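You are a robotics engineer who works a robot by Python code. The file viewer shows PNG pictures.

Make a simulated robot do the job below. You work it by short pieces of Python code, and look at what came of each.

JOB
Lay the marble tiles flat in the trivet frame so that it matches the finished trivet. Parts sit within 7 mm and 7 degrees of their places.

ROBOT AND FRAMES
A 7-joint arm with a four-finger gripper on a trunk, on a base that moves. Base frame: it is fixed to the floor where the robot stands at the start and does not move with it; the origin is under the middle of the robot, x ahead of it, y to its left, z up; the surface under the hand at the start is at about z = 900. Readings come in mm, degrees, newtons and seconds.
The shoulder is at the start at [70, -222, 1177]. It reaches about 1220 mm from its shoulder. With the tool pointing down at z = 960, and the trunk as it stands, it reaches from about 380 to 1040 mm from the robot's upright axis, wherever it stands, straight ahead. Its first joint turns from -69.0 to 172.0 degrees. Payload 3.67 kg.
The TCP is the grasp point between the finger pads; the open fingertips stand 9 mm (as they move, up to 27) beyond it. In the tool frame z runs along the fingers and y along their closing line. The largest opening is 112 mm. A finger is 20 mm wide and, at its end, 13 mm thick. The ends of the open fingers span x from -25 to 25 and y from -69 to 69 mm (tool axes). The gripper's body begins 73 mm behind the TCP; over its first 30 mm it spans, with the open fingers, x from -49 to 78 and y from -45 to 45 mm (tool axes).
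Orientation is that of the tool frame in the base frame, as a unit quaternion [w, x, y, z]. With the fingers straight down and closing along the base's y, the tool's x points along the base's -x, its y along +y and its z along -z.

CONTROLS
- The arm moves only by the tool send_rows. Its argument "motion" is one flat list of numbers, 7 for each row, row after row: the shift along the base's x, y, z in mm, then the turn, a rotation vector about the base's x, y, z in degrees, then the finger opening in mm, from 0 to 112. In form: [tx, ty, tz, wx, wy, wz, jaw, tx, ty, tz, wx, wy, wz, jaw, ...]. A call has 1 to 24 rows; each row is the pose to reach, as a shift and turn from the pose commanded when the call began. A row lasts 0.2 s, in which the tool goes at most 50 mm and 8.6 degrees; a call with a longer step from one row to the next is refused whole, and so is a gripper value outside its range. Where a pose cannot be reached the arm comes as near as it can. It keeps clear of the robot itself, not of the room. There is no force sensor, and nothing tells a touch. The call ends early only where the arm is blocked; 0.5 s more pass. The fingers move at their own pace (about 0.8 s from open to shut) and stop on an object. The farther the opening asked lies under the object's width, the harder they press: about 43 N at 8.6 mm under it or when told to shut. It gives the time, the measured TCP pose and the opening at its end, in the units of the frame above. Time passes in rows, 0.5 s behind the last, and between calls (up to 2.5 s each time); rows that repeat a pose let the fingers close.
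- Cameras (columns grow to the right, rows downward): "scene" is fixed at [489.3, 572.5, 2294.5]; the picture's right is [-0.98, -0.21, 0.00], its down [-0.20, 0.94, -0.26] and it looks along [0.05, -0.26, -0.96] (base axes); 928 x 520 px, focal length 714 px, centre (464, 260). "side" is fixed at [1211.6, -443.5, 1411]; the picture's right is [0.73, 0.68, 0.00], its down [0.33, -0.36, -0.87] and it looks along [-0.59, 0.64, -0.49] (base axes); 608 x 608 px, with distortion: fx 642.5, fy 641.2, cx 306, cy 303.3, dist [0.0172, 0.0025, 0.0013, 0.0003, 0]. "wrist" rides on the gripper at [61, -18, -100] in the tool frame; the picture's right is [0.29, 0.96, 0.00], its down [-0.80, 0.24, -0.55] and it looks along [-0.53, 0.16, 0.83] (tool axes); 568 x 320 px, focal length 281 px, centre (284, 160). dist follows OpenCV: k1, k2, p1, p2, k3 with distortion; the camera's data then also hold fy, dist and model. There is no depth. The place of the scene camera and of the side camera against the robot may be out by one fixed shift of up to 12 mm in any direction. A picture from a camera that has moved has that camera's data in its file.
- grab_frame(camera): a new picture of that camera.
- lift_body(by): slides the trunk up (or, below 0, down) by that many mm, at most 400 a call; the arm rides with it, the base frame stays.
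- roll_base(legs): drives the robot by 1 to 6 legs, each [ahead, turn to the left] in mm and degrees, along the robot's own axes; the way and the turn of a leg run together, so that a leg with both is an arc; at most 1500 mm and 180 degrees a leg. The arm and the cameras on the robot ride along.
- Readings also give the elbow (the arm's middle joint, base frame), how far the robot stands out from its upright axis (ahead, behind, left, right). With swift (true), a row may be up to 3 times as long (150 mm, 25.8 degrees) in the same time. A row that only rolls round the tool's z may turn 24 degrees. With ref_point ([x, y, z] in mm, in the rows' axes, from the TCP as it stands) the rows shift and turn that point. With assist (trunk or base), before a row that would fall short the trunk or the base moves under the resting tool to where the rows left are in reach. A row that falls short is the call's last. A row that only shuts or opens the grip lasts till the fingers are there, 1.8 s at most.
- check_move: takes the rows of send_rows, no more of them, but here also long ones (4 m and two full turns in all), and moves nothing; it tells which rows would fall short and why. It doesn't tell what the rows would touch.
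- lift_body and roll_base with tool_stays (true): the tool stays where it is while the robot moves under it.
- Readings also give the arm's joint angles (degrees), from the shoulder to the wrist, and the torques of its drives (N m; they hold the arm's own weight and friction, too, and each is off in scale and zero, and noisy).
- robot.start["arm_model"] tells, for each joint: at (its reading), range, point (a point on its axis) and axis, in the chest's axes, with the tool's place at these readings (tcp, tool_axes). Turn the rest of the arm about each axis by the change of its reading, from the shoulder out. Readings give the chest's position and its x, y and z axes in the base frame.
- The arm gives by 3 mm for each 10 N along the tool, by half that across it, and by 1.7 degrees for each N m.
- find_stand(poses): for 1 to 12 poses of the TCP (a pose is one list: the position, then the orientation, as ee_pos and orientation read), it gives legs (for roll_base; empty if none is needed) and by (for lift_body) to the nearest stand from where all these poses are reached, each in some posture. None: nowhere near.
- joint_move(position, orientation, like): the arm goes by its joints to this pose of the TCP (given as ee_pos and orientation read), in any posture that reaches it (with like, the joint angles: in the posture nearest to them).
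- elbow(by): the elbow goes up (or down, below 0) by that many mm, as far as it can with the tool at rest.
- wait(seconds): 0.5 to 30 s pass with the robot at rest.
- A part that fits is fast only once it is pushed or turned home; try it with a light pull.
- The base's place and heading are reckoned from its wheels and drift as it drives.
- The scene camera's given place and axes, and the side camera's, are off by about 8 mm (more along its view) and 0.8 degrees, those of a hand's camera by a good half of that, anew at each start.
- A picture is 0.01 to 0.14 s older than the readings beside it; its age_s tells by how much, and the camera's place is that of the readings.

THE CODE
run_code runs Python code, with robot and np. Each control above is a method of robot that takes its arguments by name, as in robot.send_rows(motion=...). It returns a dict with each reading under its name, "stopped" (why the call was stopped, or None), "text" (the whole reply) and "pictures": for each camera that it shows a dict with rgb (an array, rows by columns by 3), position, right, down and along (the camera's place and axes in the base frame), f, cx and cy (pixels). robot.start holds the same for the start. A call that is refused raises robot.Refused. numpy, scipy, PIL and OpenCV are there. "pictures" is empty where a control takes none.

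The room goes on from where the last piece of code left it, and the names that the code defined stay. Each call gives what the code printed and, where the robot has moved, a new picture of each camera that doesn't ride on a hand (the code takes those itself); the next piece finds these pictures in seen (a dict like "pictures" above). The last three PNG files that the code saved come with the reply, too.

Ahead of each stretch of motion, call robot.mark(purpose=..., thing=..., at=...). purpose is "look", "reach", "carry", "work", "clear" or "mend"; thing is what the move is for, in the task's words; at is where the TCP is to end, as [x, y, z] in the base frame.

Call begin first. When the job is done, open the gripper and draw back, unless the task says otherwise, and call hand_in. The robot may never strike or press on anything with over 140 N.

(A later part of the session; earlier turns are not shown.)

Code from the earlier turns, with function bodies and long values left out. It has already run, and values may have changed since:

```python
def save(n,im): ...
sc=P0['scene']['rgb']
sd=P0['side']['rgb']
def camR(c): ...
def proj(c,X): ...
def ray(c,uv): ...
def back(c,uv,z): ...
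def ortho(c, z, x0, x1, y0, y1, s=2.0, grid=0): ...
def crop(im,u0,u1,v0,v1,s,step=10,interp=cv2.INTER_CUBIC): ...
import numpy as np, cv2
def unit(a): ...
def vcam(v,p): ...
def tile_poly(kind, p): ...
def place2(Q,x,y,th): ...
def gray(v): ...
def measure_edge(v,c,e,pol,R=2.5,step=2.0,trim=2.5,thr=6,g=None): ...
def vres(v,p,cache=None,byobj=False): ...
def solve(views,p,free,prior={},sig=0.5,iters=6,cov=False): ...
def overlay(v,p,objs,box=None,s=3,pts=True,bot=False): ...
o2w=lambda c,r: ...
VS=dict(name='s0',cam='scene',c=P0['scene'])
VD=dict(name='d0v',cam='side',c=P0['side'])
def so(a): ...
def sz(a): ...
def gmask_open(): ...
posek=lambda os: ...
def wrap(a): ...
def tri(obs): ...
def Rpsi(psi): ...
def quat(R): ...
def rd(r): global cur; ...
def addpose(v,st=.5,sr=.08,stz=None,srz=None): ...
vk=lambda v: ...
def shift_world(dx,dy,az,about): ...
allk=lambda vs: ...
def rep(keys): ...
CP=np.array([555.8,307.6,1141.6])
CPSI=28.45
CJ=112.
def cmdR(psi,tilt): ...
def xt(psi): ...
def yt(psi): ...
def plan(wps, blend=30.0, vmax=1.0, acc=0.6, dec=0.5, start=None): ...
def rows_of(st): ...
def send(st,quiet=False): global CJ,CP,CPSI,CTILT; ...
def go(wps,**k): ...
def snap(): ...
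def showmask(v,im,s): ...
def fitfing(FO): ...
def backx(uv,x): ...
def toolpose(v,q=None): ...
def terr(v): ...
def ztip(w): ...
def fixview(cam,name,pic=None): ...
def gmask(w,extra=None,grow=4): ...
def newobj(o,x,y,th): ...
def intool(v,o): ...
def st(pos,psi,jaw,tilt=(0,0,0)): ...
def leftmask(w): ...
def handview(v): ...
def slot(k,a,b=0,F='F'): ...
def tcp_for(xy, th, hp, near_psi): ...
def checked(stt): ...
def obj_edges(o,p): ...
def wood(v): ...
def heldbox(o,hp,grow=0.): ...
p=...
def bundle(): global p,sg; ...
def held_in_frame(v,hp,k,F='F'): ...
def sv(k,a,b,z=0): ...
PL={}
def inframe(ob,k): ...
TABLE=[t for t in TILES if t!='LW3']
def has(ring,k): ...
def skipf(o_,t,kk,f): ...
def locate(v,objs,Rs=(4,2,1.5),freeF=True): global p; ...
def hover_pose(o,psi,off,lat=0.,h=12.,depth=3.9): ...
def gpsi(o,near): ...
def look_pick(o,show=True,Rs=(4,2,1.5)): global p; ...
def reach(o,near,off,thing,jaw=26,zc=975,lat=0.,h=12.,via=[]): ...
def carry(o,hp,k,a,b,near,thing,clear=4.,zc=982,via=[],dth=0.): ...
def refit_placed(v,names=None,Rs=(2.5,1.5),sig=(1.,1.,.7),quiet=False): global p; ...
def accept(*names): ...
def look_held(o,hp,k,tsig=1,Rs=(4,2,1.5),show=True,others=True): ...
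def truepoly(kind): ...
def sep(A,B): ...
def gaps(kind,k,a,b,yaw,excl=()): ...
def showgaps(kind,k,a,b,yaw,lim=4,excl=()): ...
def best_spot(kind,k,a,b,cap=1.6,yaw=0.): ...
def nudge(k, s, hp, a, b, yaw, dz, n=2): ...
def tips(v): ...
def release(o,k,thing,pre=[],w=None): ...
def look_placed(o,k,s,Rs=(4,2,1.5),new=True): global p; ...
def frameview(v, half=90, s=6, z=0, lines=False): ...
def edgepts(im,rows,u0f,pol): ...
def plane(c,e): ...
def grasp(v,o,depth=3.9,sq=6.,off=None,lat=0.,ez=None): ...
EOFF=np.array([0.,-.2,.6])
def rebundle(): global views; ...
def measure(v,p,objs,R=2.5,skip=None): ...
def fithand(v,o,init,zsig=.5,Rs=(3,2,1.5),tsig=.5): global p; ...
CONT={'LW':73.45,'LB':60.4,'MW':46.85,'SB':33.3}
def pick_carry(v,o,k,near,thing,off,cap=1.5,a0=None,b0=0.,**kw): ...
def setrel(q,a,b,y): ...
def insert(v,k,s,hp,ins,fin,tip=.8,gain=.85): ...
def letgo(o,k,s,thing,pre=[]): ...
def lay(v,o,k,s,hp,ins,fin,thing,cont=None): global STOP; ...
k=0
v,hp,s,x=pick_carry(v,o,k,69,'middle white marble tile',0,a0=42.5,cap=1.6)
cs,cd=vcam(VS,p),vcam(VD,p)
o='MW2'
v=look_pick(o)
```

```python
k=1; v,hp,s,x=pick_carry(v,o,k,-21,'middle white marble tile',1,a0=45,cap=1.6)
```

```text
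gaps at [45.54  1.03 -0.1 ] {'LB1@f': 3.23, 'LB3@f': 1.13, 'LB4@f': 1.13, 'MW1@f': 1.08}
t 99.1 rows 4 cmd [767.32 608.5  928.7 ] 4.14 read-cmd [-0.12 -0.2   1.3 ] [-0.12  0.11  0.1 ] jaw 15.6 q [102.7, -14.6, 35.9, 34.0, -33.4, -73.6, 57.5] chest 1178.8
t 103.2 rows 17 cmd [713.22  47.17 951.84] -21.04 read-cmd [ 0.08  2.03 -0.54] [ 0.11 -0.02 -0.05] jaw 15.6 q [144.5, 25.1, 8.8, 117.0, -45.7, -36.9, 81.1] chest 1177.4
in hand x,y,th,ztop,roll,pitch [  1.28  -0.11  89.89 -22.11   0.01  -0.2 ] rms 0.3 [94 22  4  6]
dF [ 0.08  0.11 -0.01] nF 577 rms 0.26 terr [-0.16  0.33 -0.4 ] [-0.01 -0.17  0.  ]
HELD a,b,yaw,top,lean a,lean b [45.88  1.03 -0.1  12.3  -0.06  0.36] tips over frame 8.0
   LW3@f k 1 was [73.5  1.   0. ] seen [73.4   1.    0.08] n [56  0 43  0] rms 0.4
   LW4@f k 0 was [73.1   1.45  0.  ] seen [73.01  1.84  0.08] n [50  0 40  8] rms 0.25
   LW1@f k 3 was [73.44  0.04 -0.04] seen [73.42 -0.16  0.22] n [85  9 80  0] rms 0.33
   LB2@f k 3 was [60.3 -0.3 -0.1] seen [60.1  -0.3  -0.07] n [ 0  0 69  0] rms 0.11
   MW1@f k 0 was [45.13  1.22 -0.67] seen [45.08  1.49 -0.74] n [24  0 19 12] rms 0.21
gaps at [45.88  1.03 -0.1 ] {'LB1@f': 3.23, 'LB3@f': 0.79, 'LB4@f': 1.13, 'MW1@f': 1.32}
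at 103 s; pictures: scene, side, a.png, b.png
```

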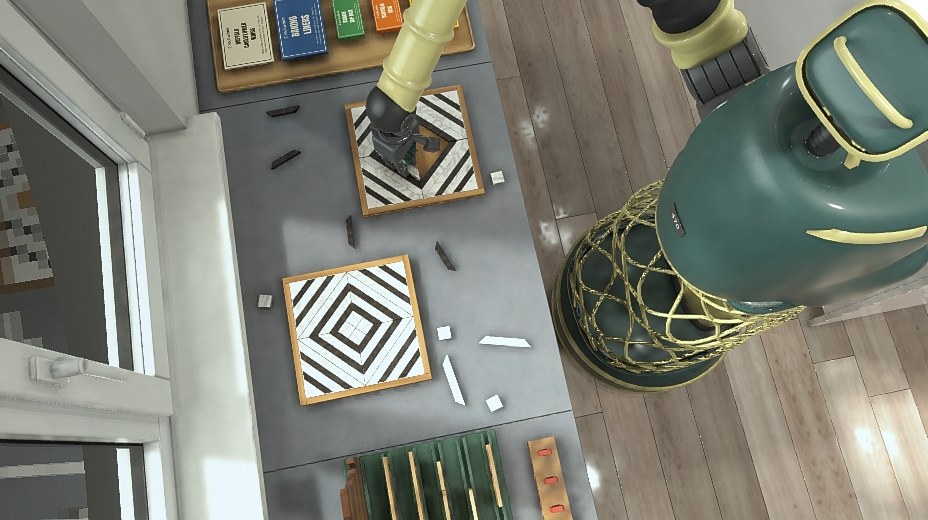

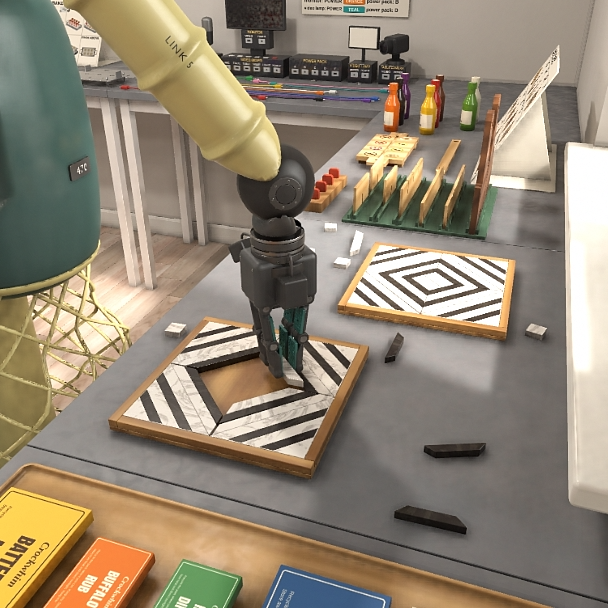

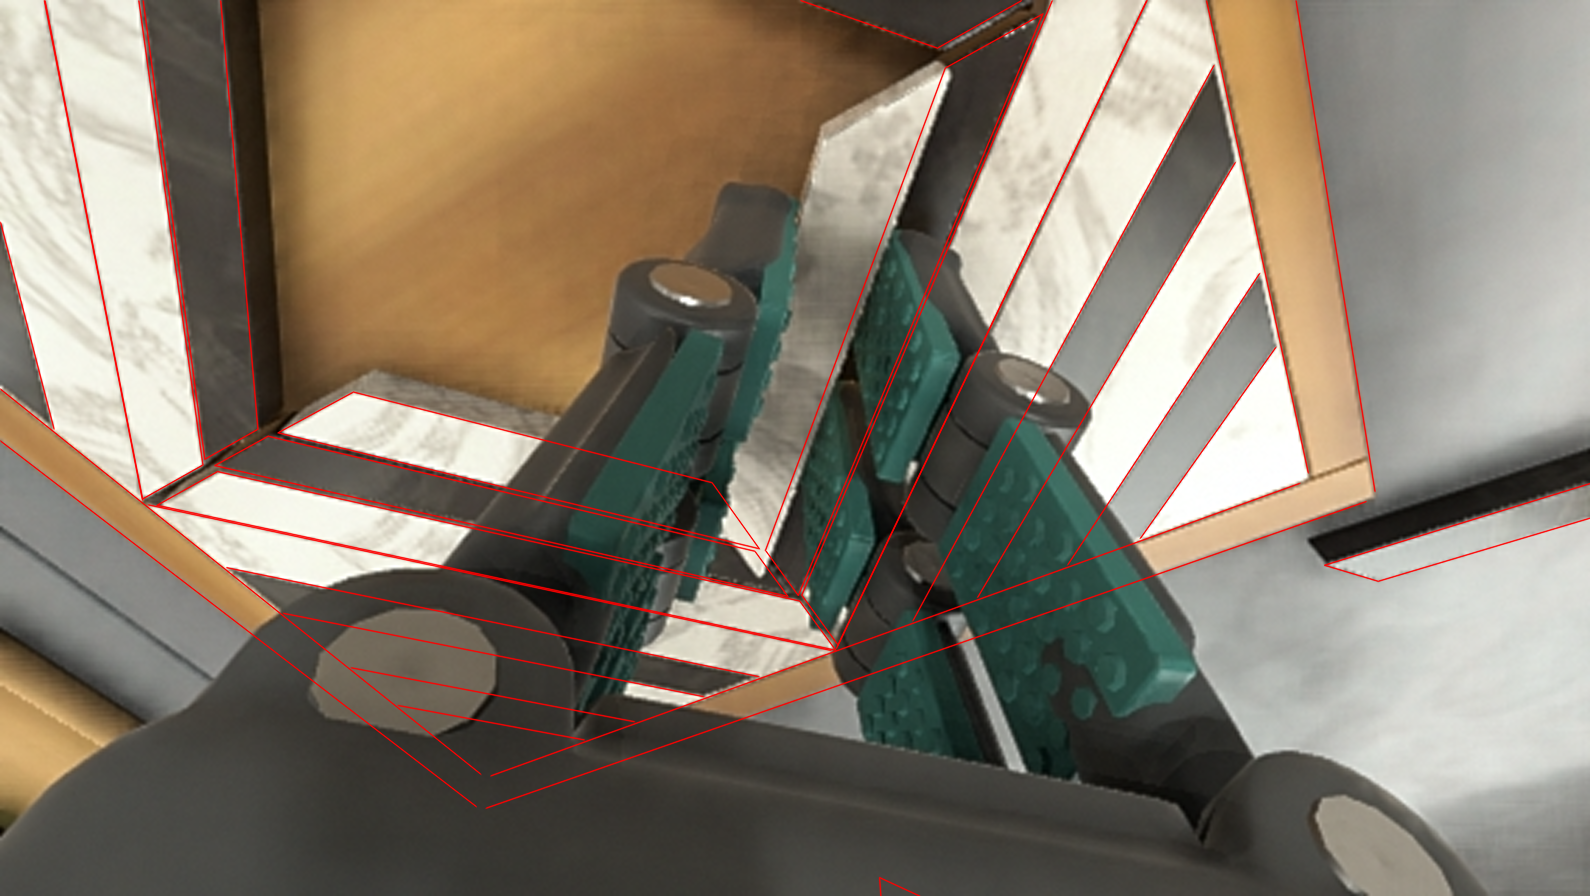

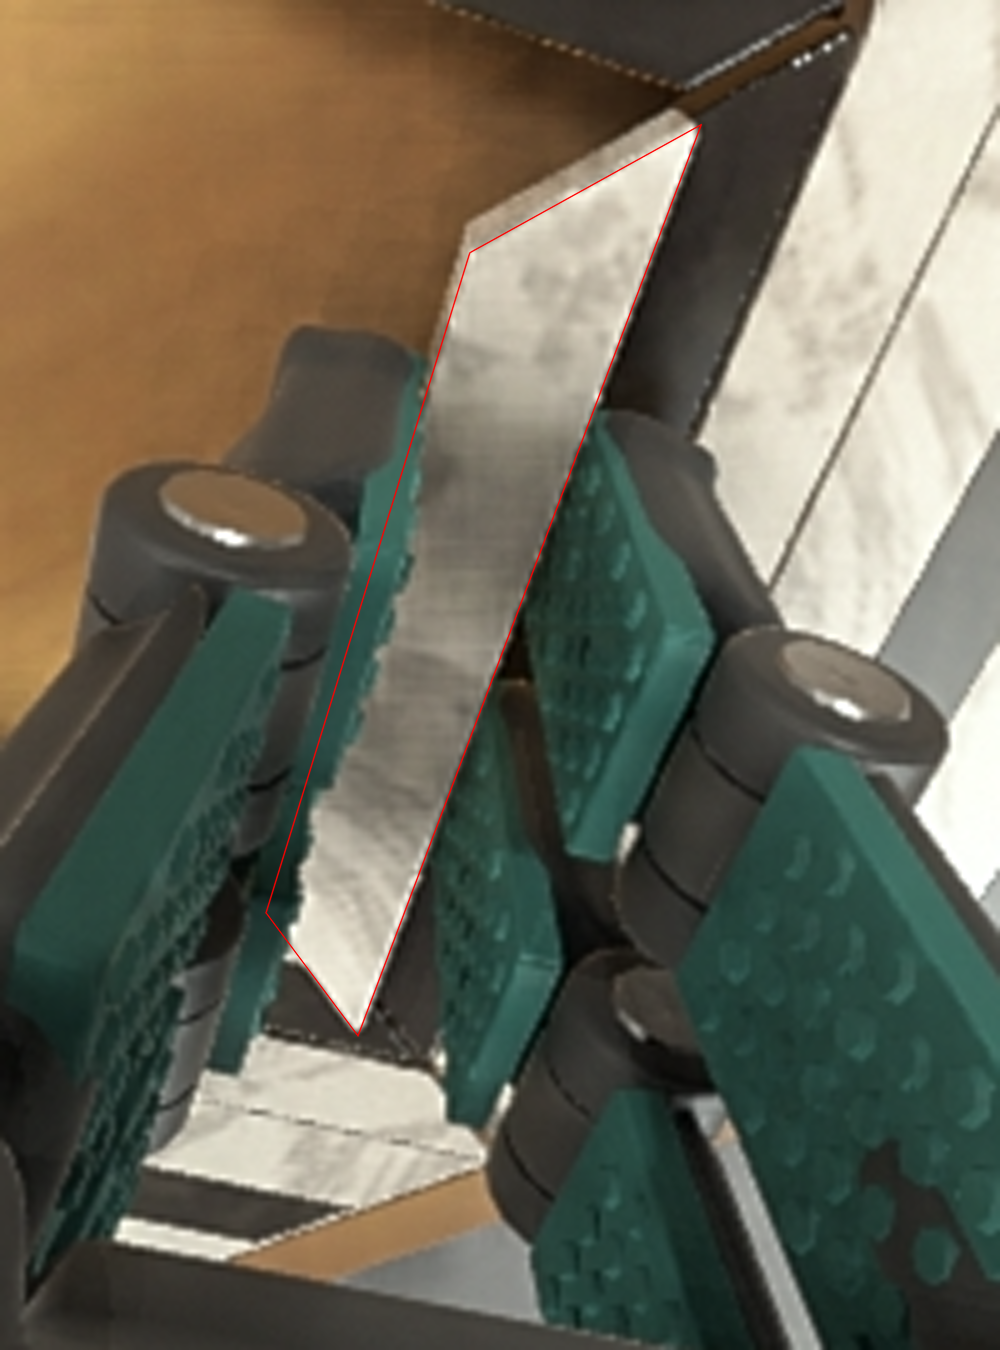

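```python
def release(o,k,thing,pre=[],w=None):
    if len(pre): send(pre,quiet=True)
    w=w or cur['gripper_width']
    robot.mark(purpose='clear',thing=thing,at=[float(a) for a in CP+[0,0,12]])
    send([st(CP,CPSI,w+1.3),st(CP+[0,0,.5],CPSI,w+5),st(CP+[0,0,4],CPSI,w+9),st(CP+[0,0,12],CPSI,w+13)])
accept('MW1@f')
v=lay(v,o,k,s,hp,(45.55,1.05,-.1),(47.3,-1.0,0),'middle white marble tile')
o='MW3'; reach(o,-57,1,'middle white marble tile',jaw=26)
v=look_pick(o); print(cur['elbow'])
```

```text
t 104.3 rows 4 cmd [715.62  47.77 944.64] -20.94 read-cmd [ 0.58 -0.77  1.16] [ 0.11 -0.02 -0.04] jaw 15.6 q [143.8, 24.9, 8.6, 116.7, -45.7, -36.3, 81.0] chest 1177.5
in hand x,y,th,ztop,roll,pitch [  1.15  -0.14  89.9  -21.98   0.    -0.23] rms 0.29 [95 23  5  5]
dF [-0.    0.11 -0.01] nF 552 rms 0.28 terr [-0.88 -0.36  0.36] [ 0.   -0.09 -0.07]
HELD a,b,yaw,top,lean a,lean b [46.37 -0.42 -0.06  5.98 -0.04  0.31] tips over frame 1.56
t 106.3 rows 4 cmd [715.62  47.77 956.64] -20.94 read-cmd [ 0.48 -0.07  0.56] [ 0.11 -0.02 -0.04] jaw 28.1 q [144.9, 25.1, 8.8, 116.7, -45.0, -37.4, 80.4] chest 1177.4
dF [ 0.11 -0.01 -0.02] nF 609 rms 0.25 terr [-0.47  0.01  0.27] [ 0.03 -0.19 -0.07]
   MW2@f k 1 was [46.37 -0.42 -0.06] seen [45.92 -0.4   1.22] n [87 21 60 12] rms 0.56
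   LW3@f k 1 was [73.5  1.   0. ] seen [73.59  1.24  0.29] n [48  0 55  8] rms 0.27
   LW4@f k 0 was [73.1   1.45  0.  ] seen [73.06  1.64  0.06] n [55  8 45  8] rms 0.23
   LW1@f k 3 was [73.44  0.04 -0.04] seen [73.42 -0.13  0.17] n [82  9 76  0] rms 0.32
   LB2@f k 3 was [60.3 -0.3 -0.1] seen [60.06 -0.3  -0.07] n [ 0  0 65  0] rms 0.11
   MW1@f k 0 was [45.08  1.49 -0.74] seen [44.96  1.43 -0.56] n [32 11 15 12] rms 0.18
gaps at [45.92 -0.4   1.22] {'LB1@f': 2.46, 'LB3@f': -0.44, 'LB4@f': 2.4, 'MW1@f': 0.64}
t 109.5 rows 13 cmd [511.53 453.83 942.64] -57.34 read-cmd [ 0.67  1.77 -0.64] [-0.36  0.06  0.11] jaw 26.8 q [137.3, -15.8, 30.0, 98.6, -15.5, -38.5, 130.2] chest 1177.1
MW3 moved [ 0.1  -0.1  -0.16] n 144 rms 0.44 0.33 in tool [-2.2  -0.75 34.47] yaw err -0.16 terr [0.11 1.2  0.59] [-0.14  0.06  0.  ] sd z 0.19
[409.5, 146.2, 1518.8]
at 109 s; pictures: scene, side, b.png, c.png, a.png
```

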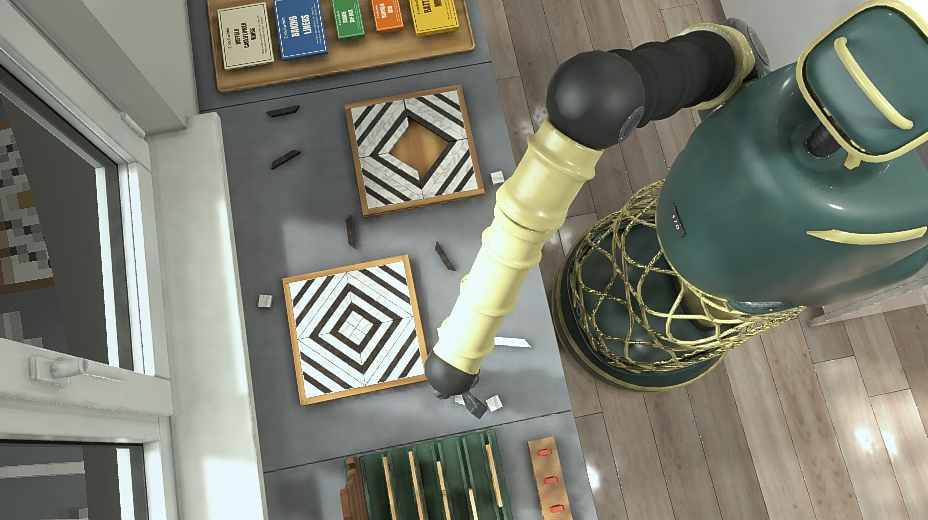

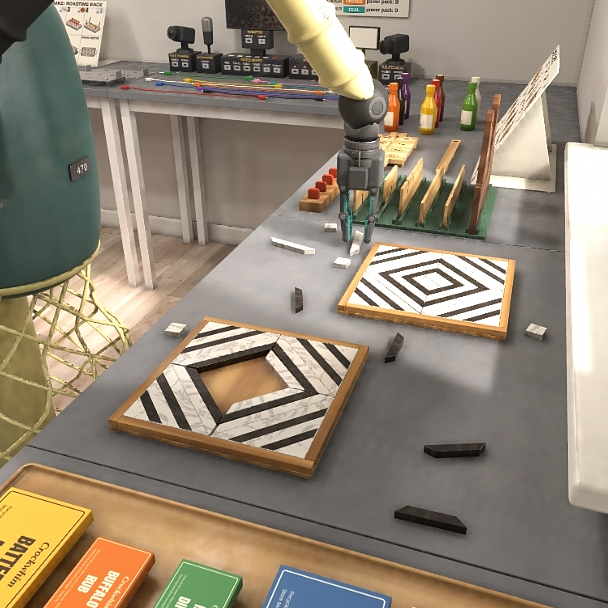

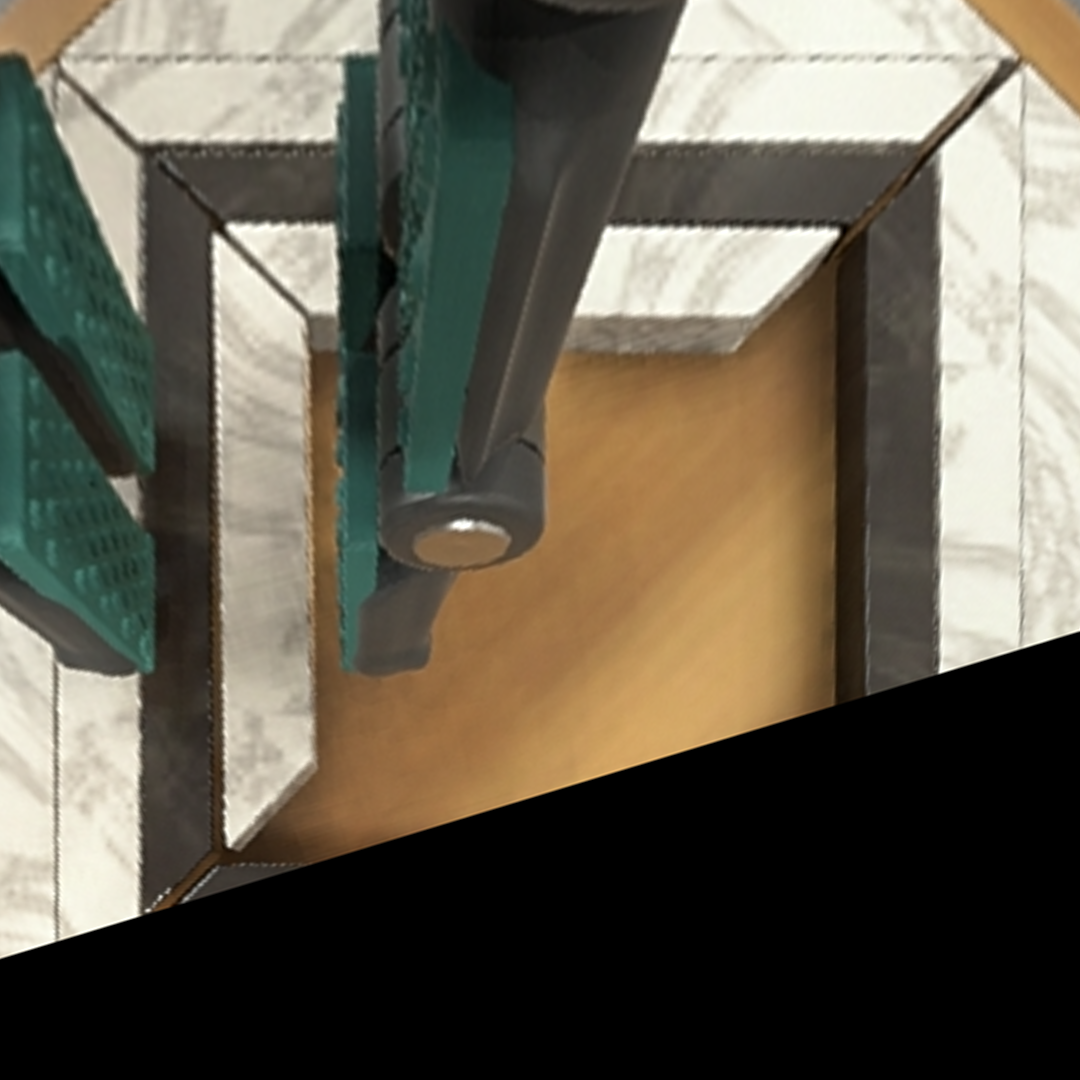

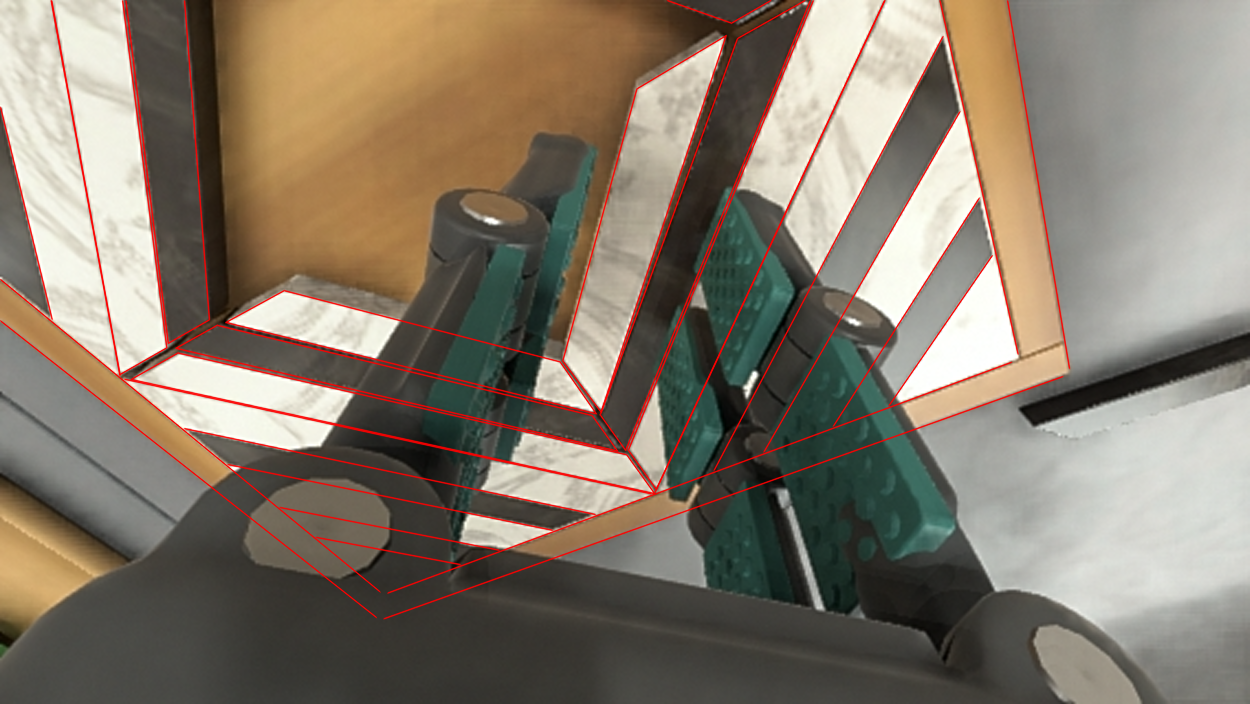

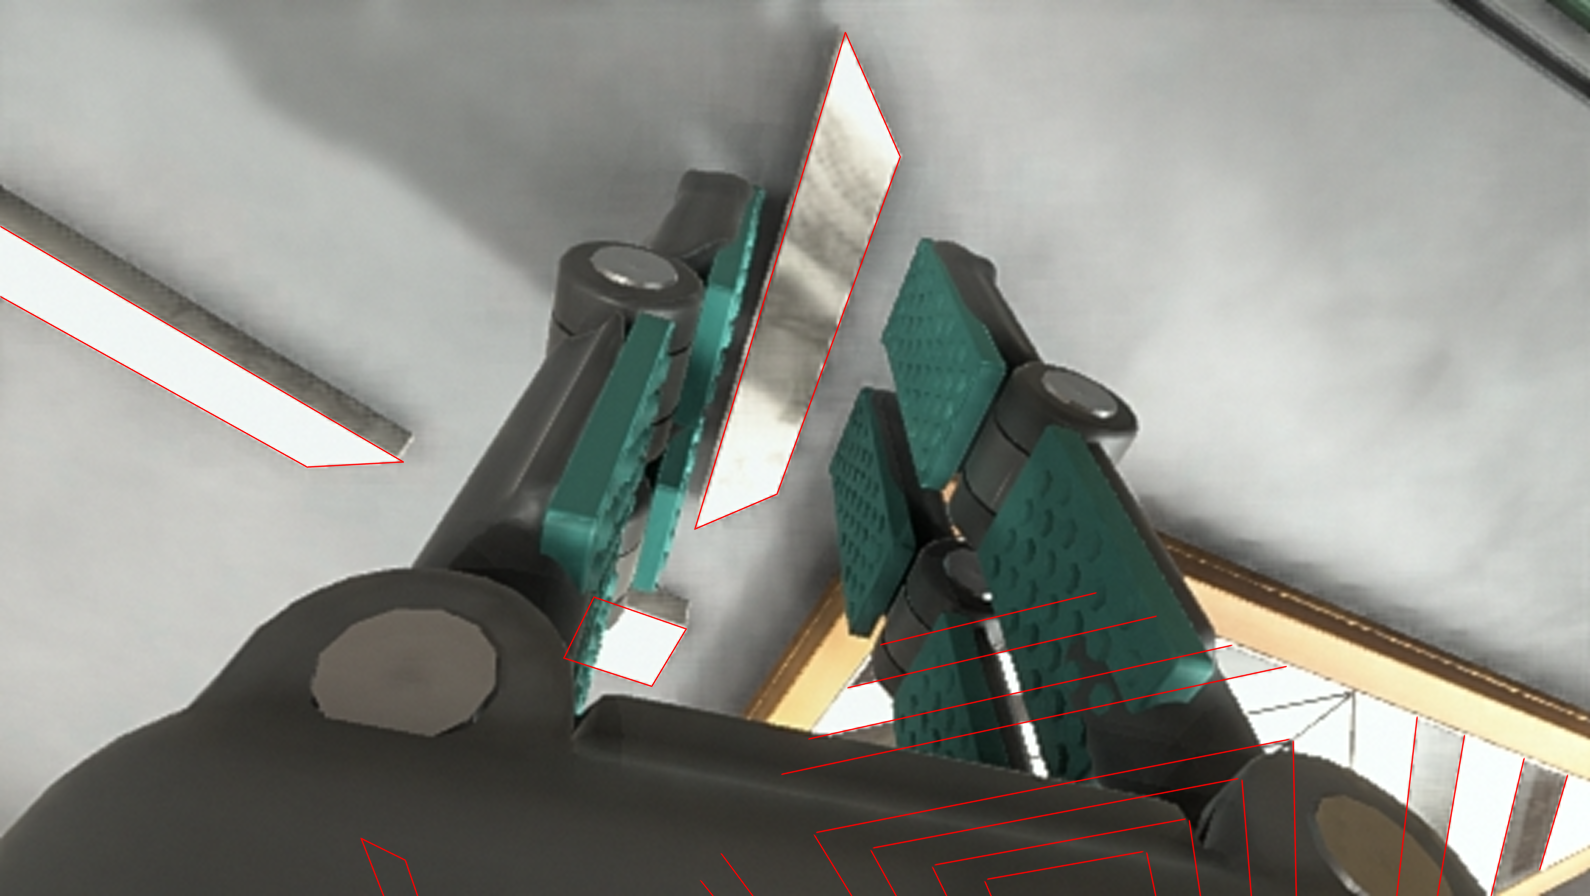

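```python
def release(o,k,thing,pre=[],w=None):
    if len(pre): send(pre,quiet=True)
    w=w or cur['gripper_width']
    robot.mark(purpose='clear',thing=thing,at=[float(a) for a in CP+[0,0,12]])
    send([st(CP,CPSI,w+7),st(CP+[0,0,4],CPSI,w+10),st(CP+[0,0,12],CPSI,w+13)])
accept('MW1@f')
k=3; v,hp,s,x=pick_carry(v,o,k,-21,'middle white marble tile',1.5,a0=44.5,cap=1.6)
```

```text
gaps at [45.04 -0.51 -0.1 ] {'LB2@f': 1.62, 'LB1@f': 2.01, 'LB4@f': 1.62, 'MW1@f': 1.58}
t 111.1 rows 4 cmd [511.28 452.83 930.44] -57.5 read-cmd [ 0.02 -0.03  0.76] [-0.25  0.27  0.11] jaw 15.2 q [136.5, -16.2, 29.4, 98.7, -15.4, -37.5, 130.1] chest 1177.1
t 114.7 rows 16 cmd [680.71 -37.37 951.84] -21.04 read-cmd [ 1.69 -0.63  0.66] [ 0.11 -0.02 -0.27] jaw 15.2 q [151.6, 29.4, 0.0, 124.8, -50.2, -34.0, 79.4] chest 1177.3
in hand x,y,th,ztop,roll,pitch [  1.41  -0.19 -90.19 -22.18  -0.    -0.41] rms 0.23 [14  6 65 23]
dF [ 0.13 -0.04 -0.01] nF 820 rms 0.21 terr [-0.36 -1.49  0.18] [ 0.11  0.04 -0.24]
HELD a,b,yaw,top,lean a,lean b [46.53 -0.5  -0.43 12.81  0.08 -0.34] tips over frame 8.62
   LW3@f k 1 was [73.5  1.   0. ] seen [73.2   0.87 -0.24] n [86  5 88  0] rms 0.38
   LW2@f k 2 was [73.4 -0.  -0.1] seen [73.76  0.06 -0.2 ] n [27  0 76  6] rms 0.46
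   LW4@f k 0 was [73.1   1.45  0.  ] seen [73.    1.45 -0.02] n [18  0 12  0] rms 0.23
   LW1@f k 3 was [73.44  0.04 -0.04] seen [73.14  0.04  0.15] n [41  0 29  0] rms 0.24
   LB4@f k 2 was [59.8  0.1  0. ] seen [59.57  0.1  -0.13] n [ 0  0 67  0] rms 0.25
   MW2@f k 1 was [45.92 -0.4   1.22] seen [45.98 -0.6   1.17] n [63 21 40  0] rms 0.17
gaps at [46.53 -0.5  -0.43] {'LB2@f': -0.16, 'LB1@f': 2.07, 'LB4@f': 1.6, 'MW1@f': 2.85}
at 115 s; pictures: scene, side, a.png, b.png
```

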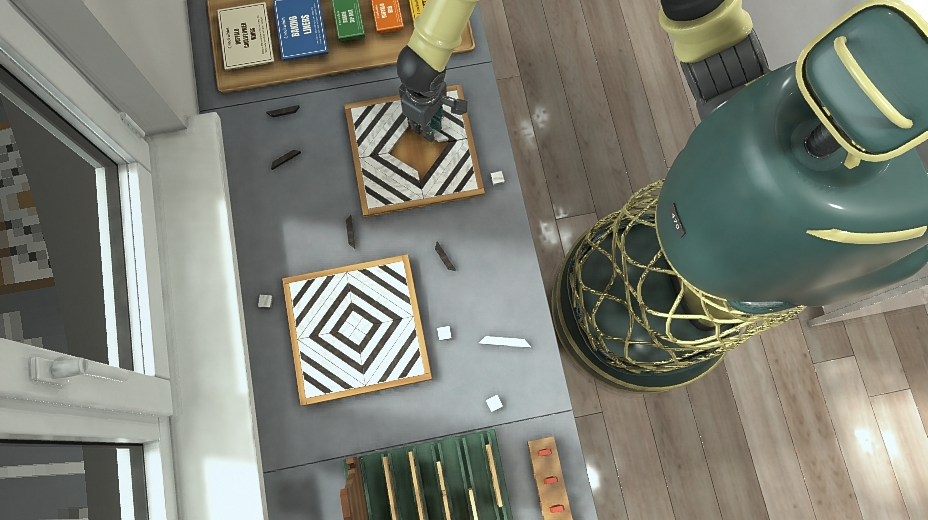

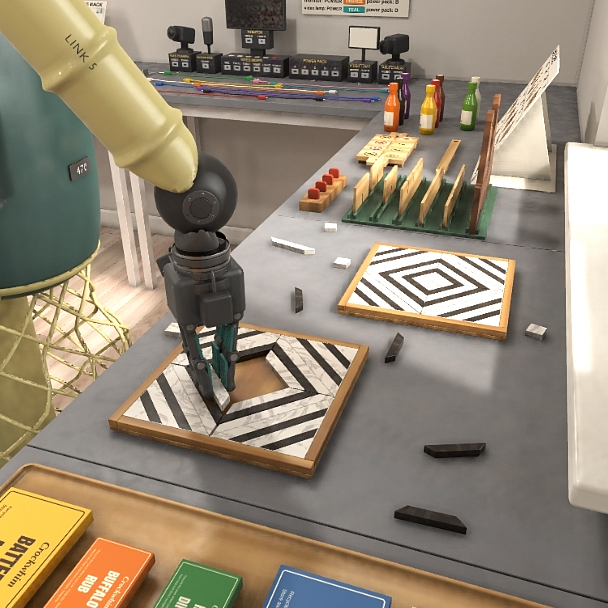

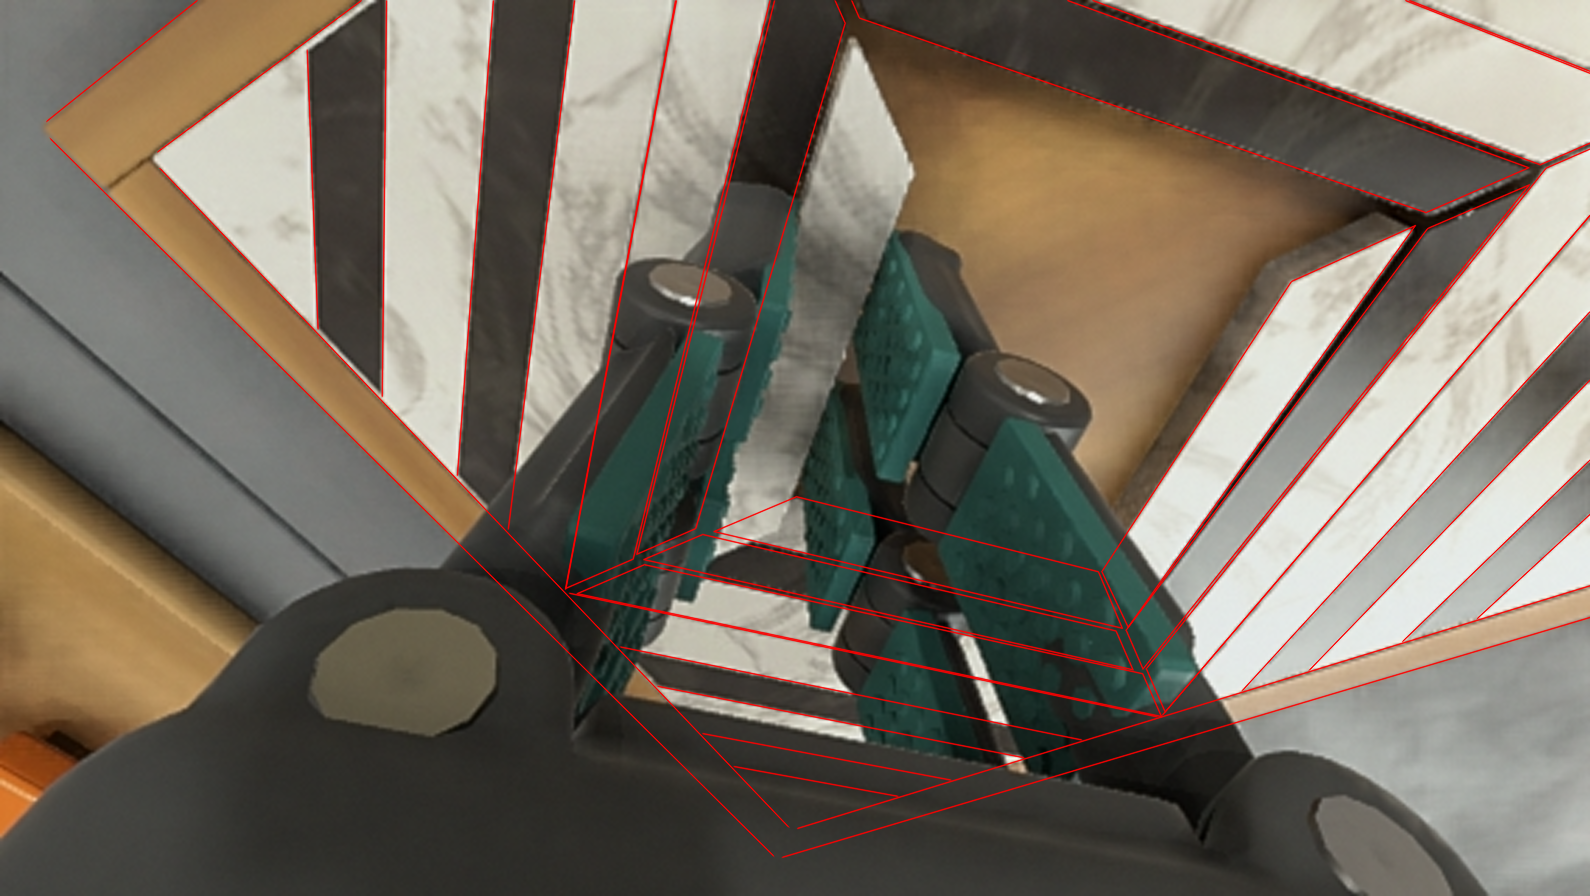

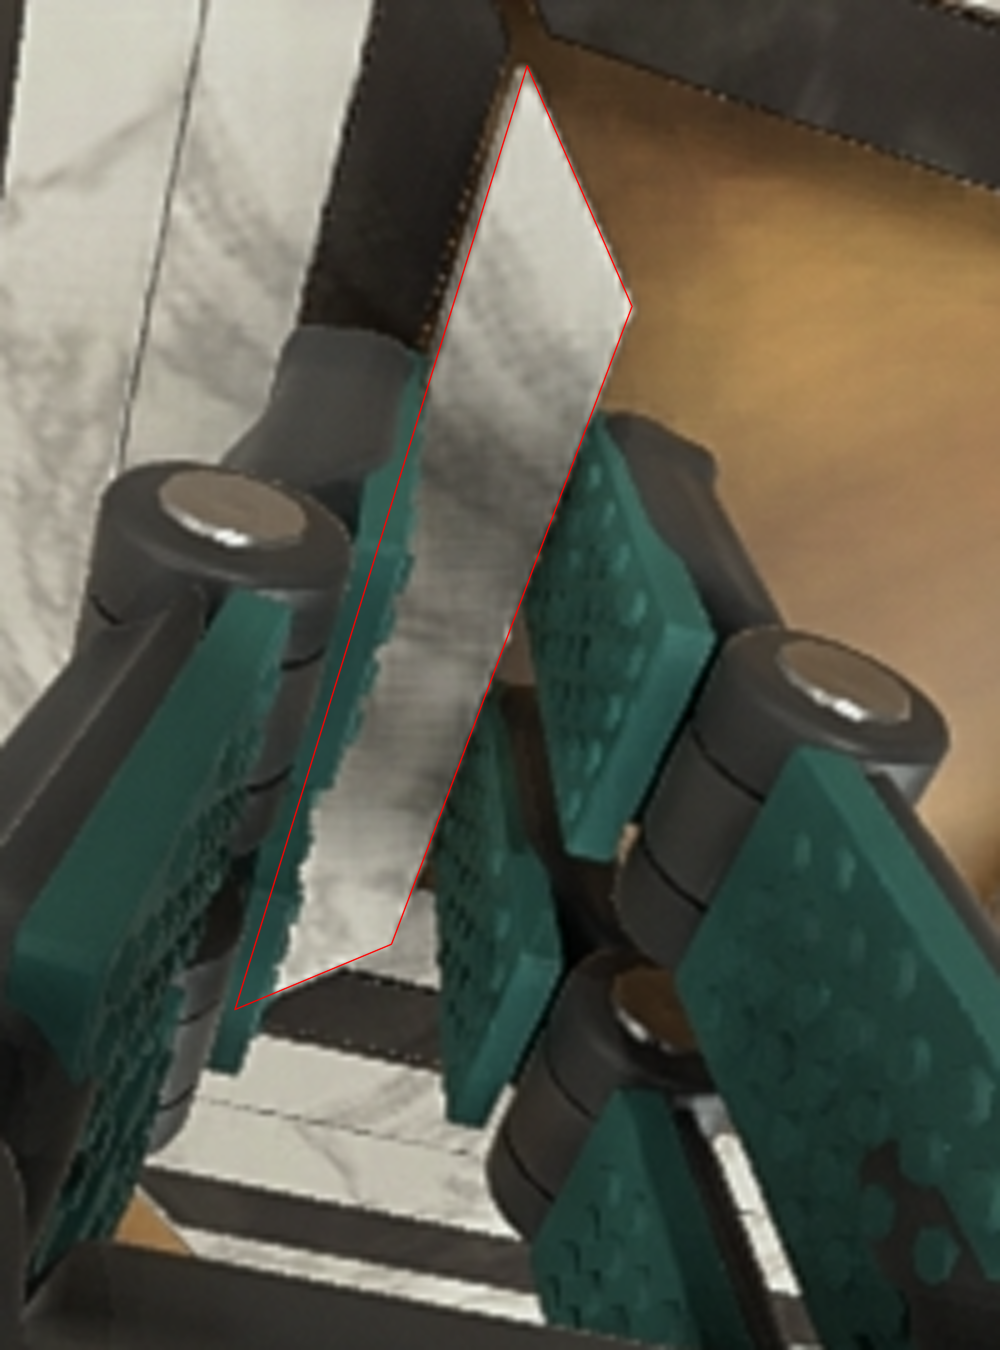

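```python
setrel('LB4@f',59.65,.1,-.1)
v=lay(v,o,k,s,hp,(44.85,-.3,0),(47.0,1.4,0),'middle white marble tile')
o='MW4'; reach(o,8,1.5,'middle white marble tile',jaw=26)
v=look_pick(o); print(cur['elbow'])
```

```text
t 115.9 rows 4 cmd [682.31 -38.5  944.02] -20.62 read-cmd [ 0.59 -0.2  -0.32] [ 0.13  0.09 -0.11] jaw 15.2 q [150.7, 29.3, -0.1, 124.5, -50.5, -33.4, 79.0] chest 1177.3
in hand x,y,th,ztop,roll,pitch [  1.46  -0.19 -90.2  -22.14  -0.01  -0.29] rms 0.22 [25  6 65 23]
dF [-0.03 -0.12  0.01] nF 787 rms 0.22 terr [0.14 0.25 1.16] [ 0.1   0.02 -0.14]
HELD a,b,yaw,top,lean a,lean b [45.19  1.29  0.09  6.    0.08 -0.23] tips over frame 1.77
t 117.8 rows 3 cmd [681.55 -40.47 955.75] -20.7 read-cmd [ 0.35 -0.13 -0.25] [ 0.25  0.07 -0.03] jaw 28.3 q [152.2, 29.9, -0.1, 124.8, -50.4, -34.6, 78.7] chest 1177.3
dF [ 0.06 -0.13 -0.01] nF 791 rms 0.2 terr [-0.67 -0.49  0.31] [ 0.14 -0.05 -0.03]
   MW3@f k 3 was [46.7   1.29  0.09] seen [44.98  1.27  0.35] n [87 13 60 20] rms 0.23
   LW3@f k 1 was [73.5  1.   0. ] seen [73.21  0.92 -0.25] n [84  7 84  0] rms 0.34
   LW2@f k 2 was [73.4 -0.  -0.1] seen [73.77  0.14 -0.29] n [28  0 72  8] rms 0.45
   LW4@f k 0 was [73.1   1.45  0.  ] seen [73.05  1.45  0.08] n [31  0 26  0] rms 0.14
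   LW1@f k 3 was [73.44  0.04 -0.04] seen [73.16  0.04  0.11] n [32  0 29  0] rms 0.16
   LB4@f k 2 was [59.65  0.1  -0.1 ] seen [59.56  0.1  -0.09] n [ 0  0 64  0] rms 0.37
   MW1@f k 0 was [44.96  1.43 -0.56] seen [45.07  1.93 -0.5 ] n [18  0  3 13] rms 0.13
   MW2@f k 1 was [45.92 -0.4   1.22] seen [46.01 -0.57  1.2 ] n [60 21 36  0] rms 0.16
gaps at [44.98  1.27  0.35] {'LB2@f': 1.29, 'LB1@f': 0.17, 'LB4@f': 3.4, 'MW1@f': -0.03}
t 120.9 rows 13 cmd [428.76 355.43 942.64] 8.37 read-cmd [ 0.34  0.77 -0.24] [ 0.12 -0.11  0.01] jaw 26.7 q [139.3, -4.9, 39.5, 117.7, -41.5, -33.4, 90.8] chest 1177.6
MW4 moved [ 0.06 -0.29  0.01] n 182 rms 0.39 0.34 in tool [-1.25 -1.04 34.73] yaw err 0.09 terr [0.14 0.5  0.86] [ 0.12 -0.04 -0.08] sd z 0.16
[449.8, 67.7, 1552.1]
at 121 s; pictures: scene, side, b.png, c.png, a.png
```

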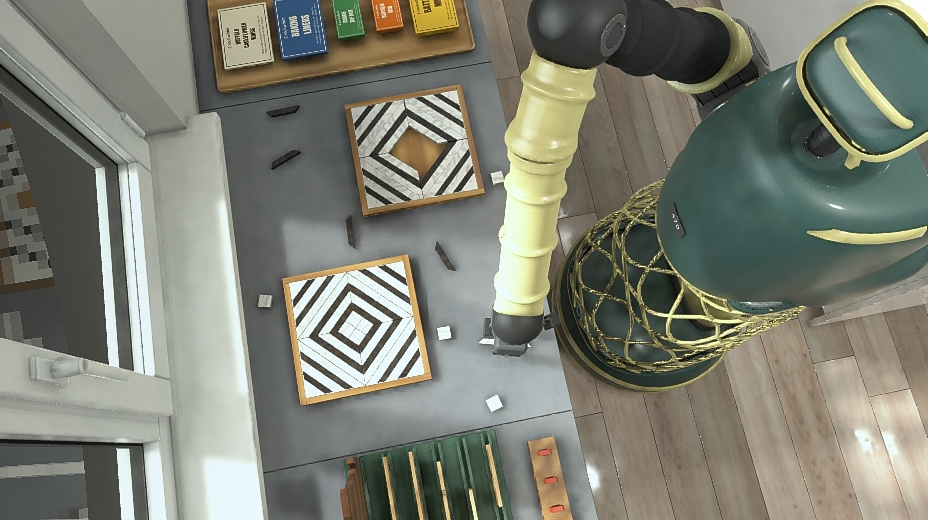

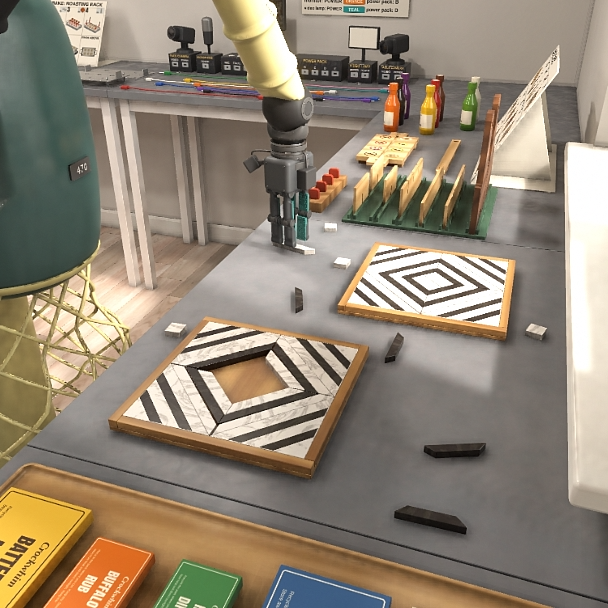

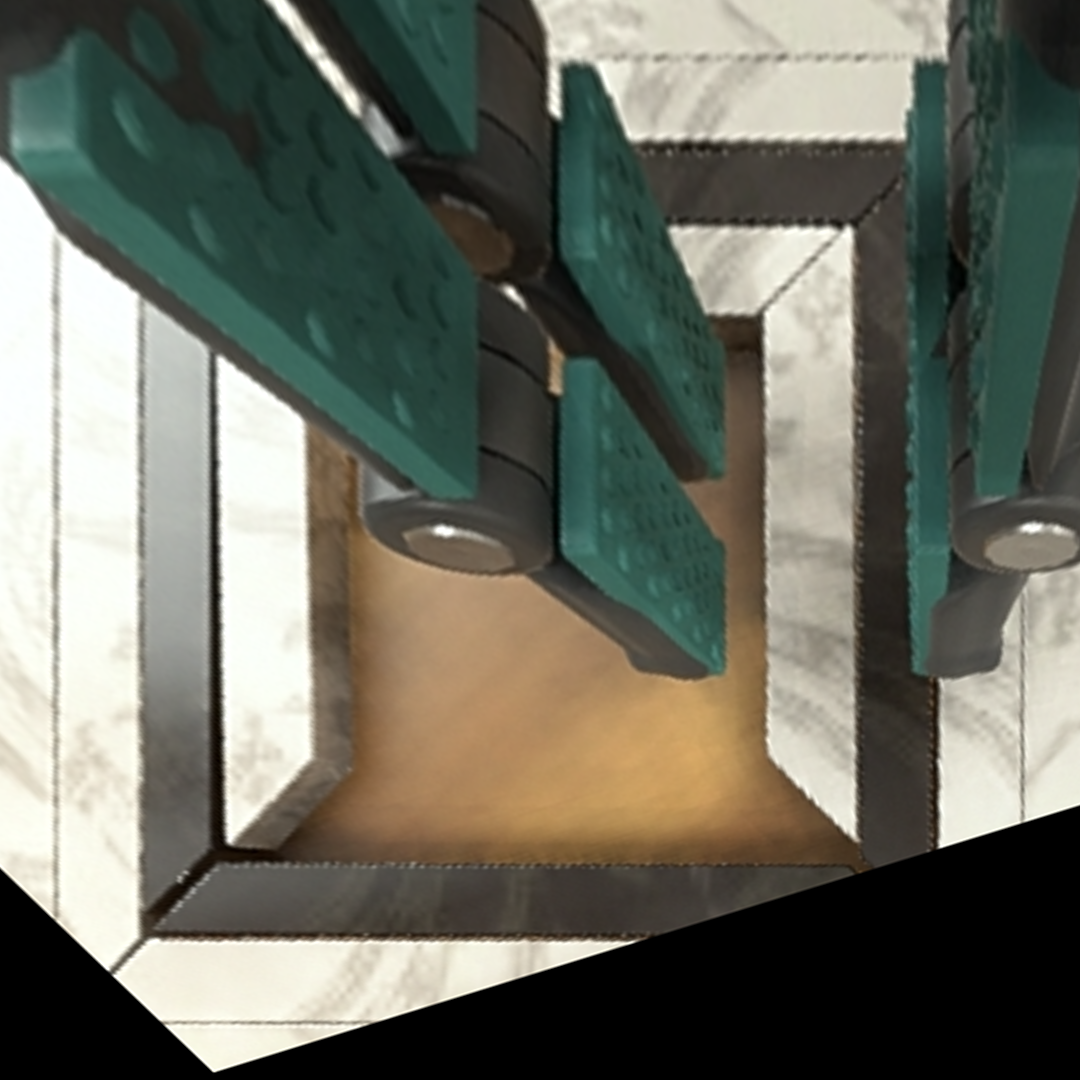

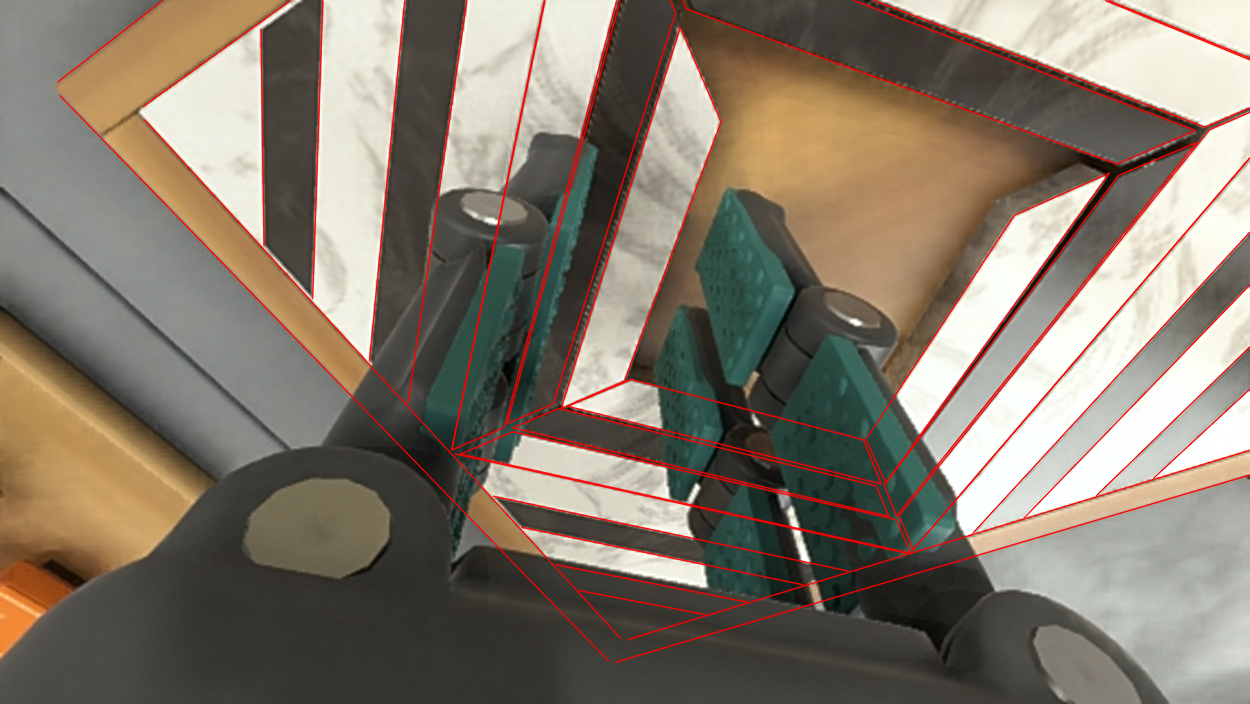

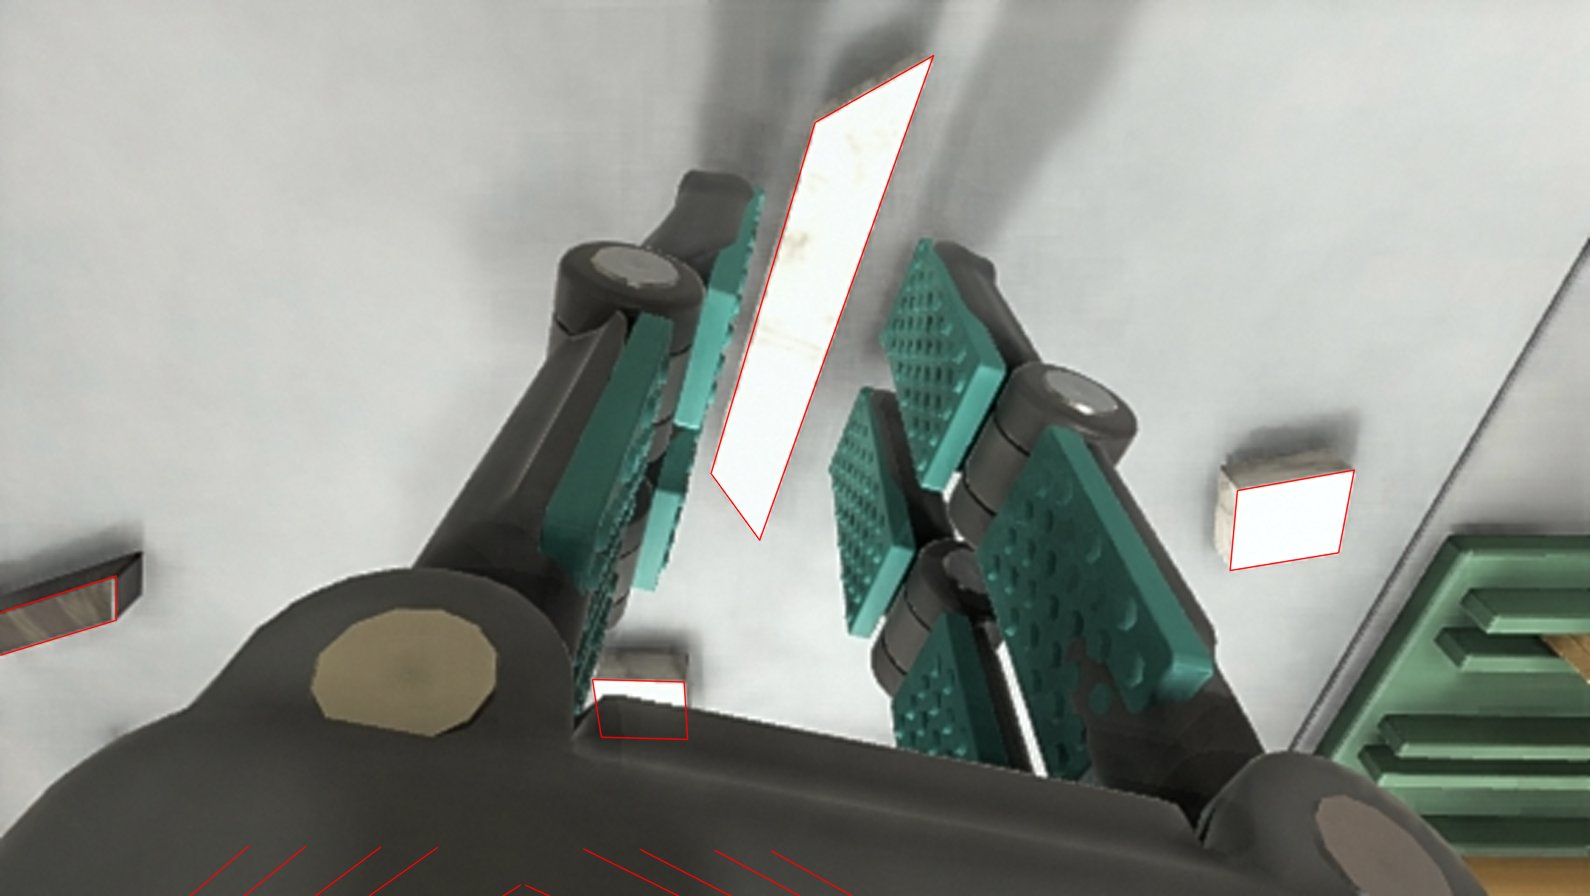

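```python
import inspect
print({k_:round(float(v_),2) for k_,v_ in p.items() if '.' not in k_})
print(TABLE,PL,CONT,EOFF,CP,CPSI,CJ)
for q in PL: print(q,PL[q],inframe(q,PL[q]))
for q in TABLE: print(q,[round(p[q+s_],1) for s_ in ('.x','.y','.th')])
save('a.png',overlay(v,p,TABLE,None,2.8,pts=False))
fixview('scene','b.png'); fixview('side','c.png')
```

```text
{'zt': 899.13, 'hF': 17.9, 't': 9.63, 'd0': 80.39, 'd1': 95.21, 'd2': 107.12, 'd3': 122.8, 'd4': 134.73, 'e1': 65.72, 'e2': 52.5, 'e3': 37.53, 'e4': 24.34, 'r0': 113.95, 'r1': 125.93, 'hR': 17.68}
['MW4', 'SB1', 'SB2', 'SB3', 'SB4', 'SQ1', 'SQ2', 'SQ3', 'SQ4'] {'LW3@f': 1, 'LW2@f': 2, 'LW4@f': 0, 'LW1@f': 3, 'LB2@f': 3, 'LB1@f': 0, 'LB3@f': 1, 'LB4@f': 2, 'MW1@f': 0, 'MW2@f': 1, 'MW3@f': 3} {'LW': 73.45, 'LB': 60.4, 'MW': 46.7, 'SB': 33.0} [ 0.  -0.2  0.6] [428.76 355.43 942.64] 8.369958357835515 26.0
LW3@f 1 [73.5  1.   0. ]
LW2@f 2 [73.4 -0.  -0.1]
LW4@f 0 [73.1   1.45  0.  ]
LW1@f 3 [73.44  0.04 -0.04]
LB2@f 3 [60.3 -0.3 -0.1]
LB1@f 0 [59.5 -0.3 -0.4]
LB3@f 1 [60.3 -0.7 -0.1]
LB4@f 2 [59.65  0.1  -0.1 ]
MW1@f 0 [44.96  1.43 -0.56]
MW2@f 1 [45.92 -0.4   1.22]
MW3@f 3 [44.98  1.27  0.35]
MW4 [430.3, 355.2, 98.4]
SB1 [781.6, 206.6, -158.2]
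SB2 [584.6, 215.7, -135.4]
SB3 [955.7, 82.1, 136.5]
SB4 [989.1, -20.1, -63.9]
SQ1 [906.7, 381.8, -80.6]
SQ2 [548.8, 365.3, -67.1]
SQ3 [425.4, 475.2, -51.6]
SQ4 [514.9, 24.7, -62.7]
at 121 s; pictures: a.png
```

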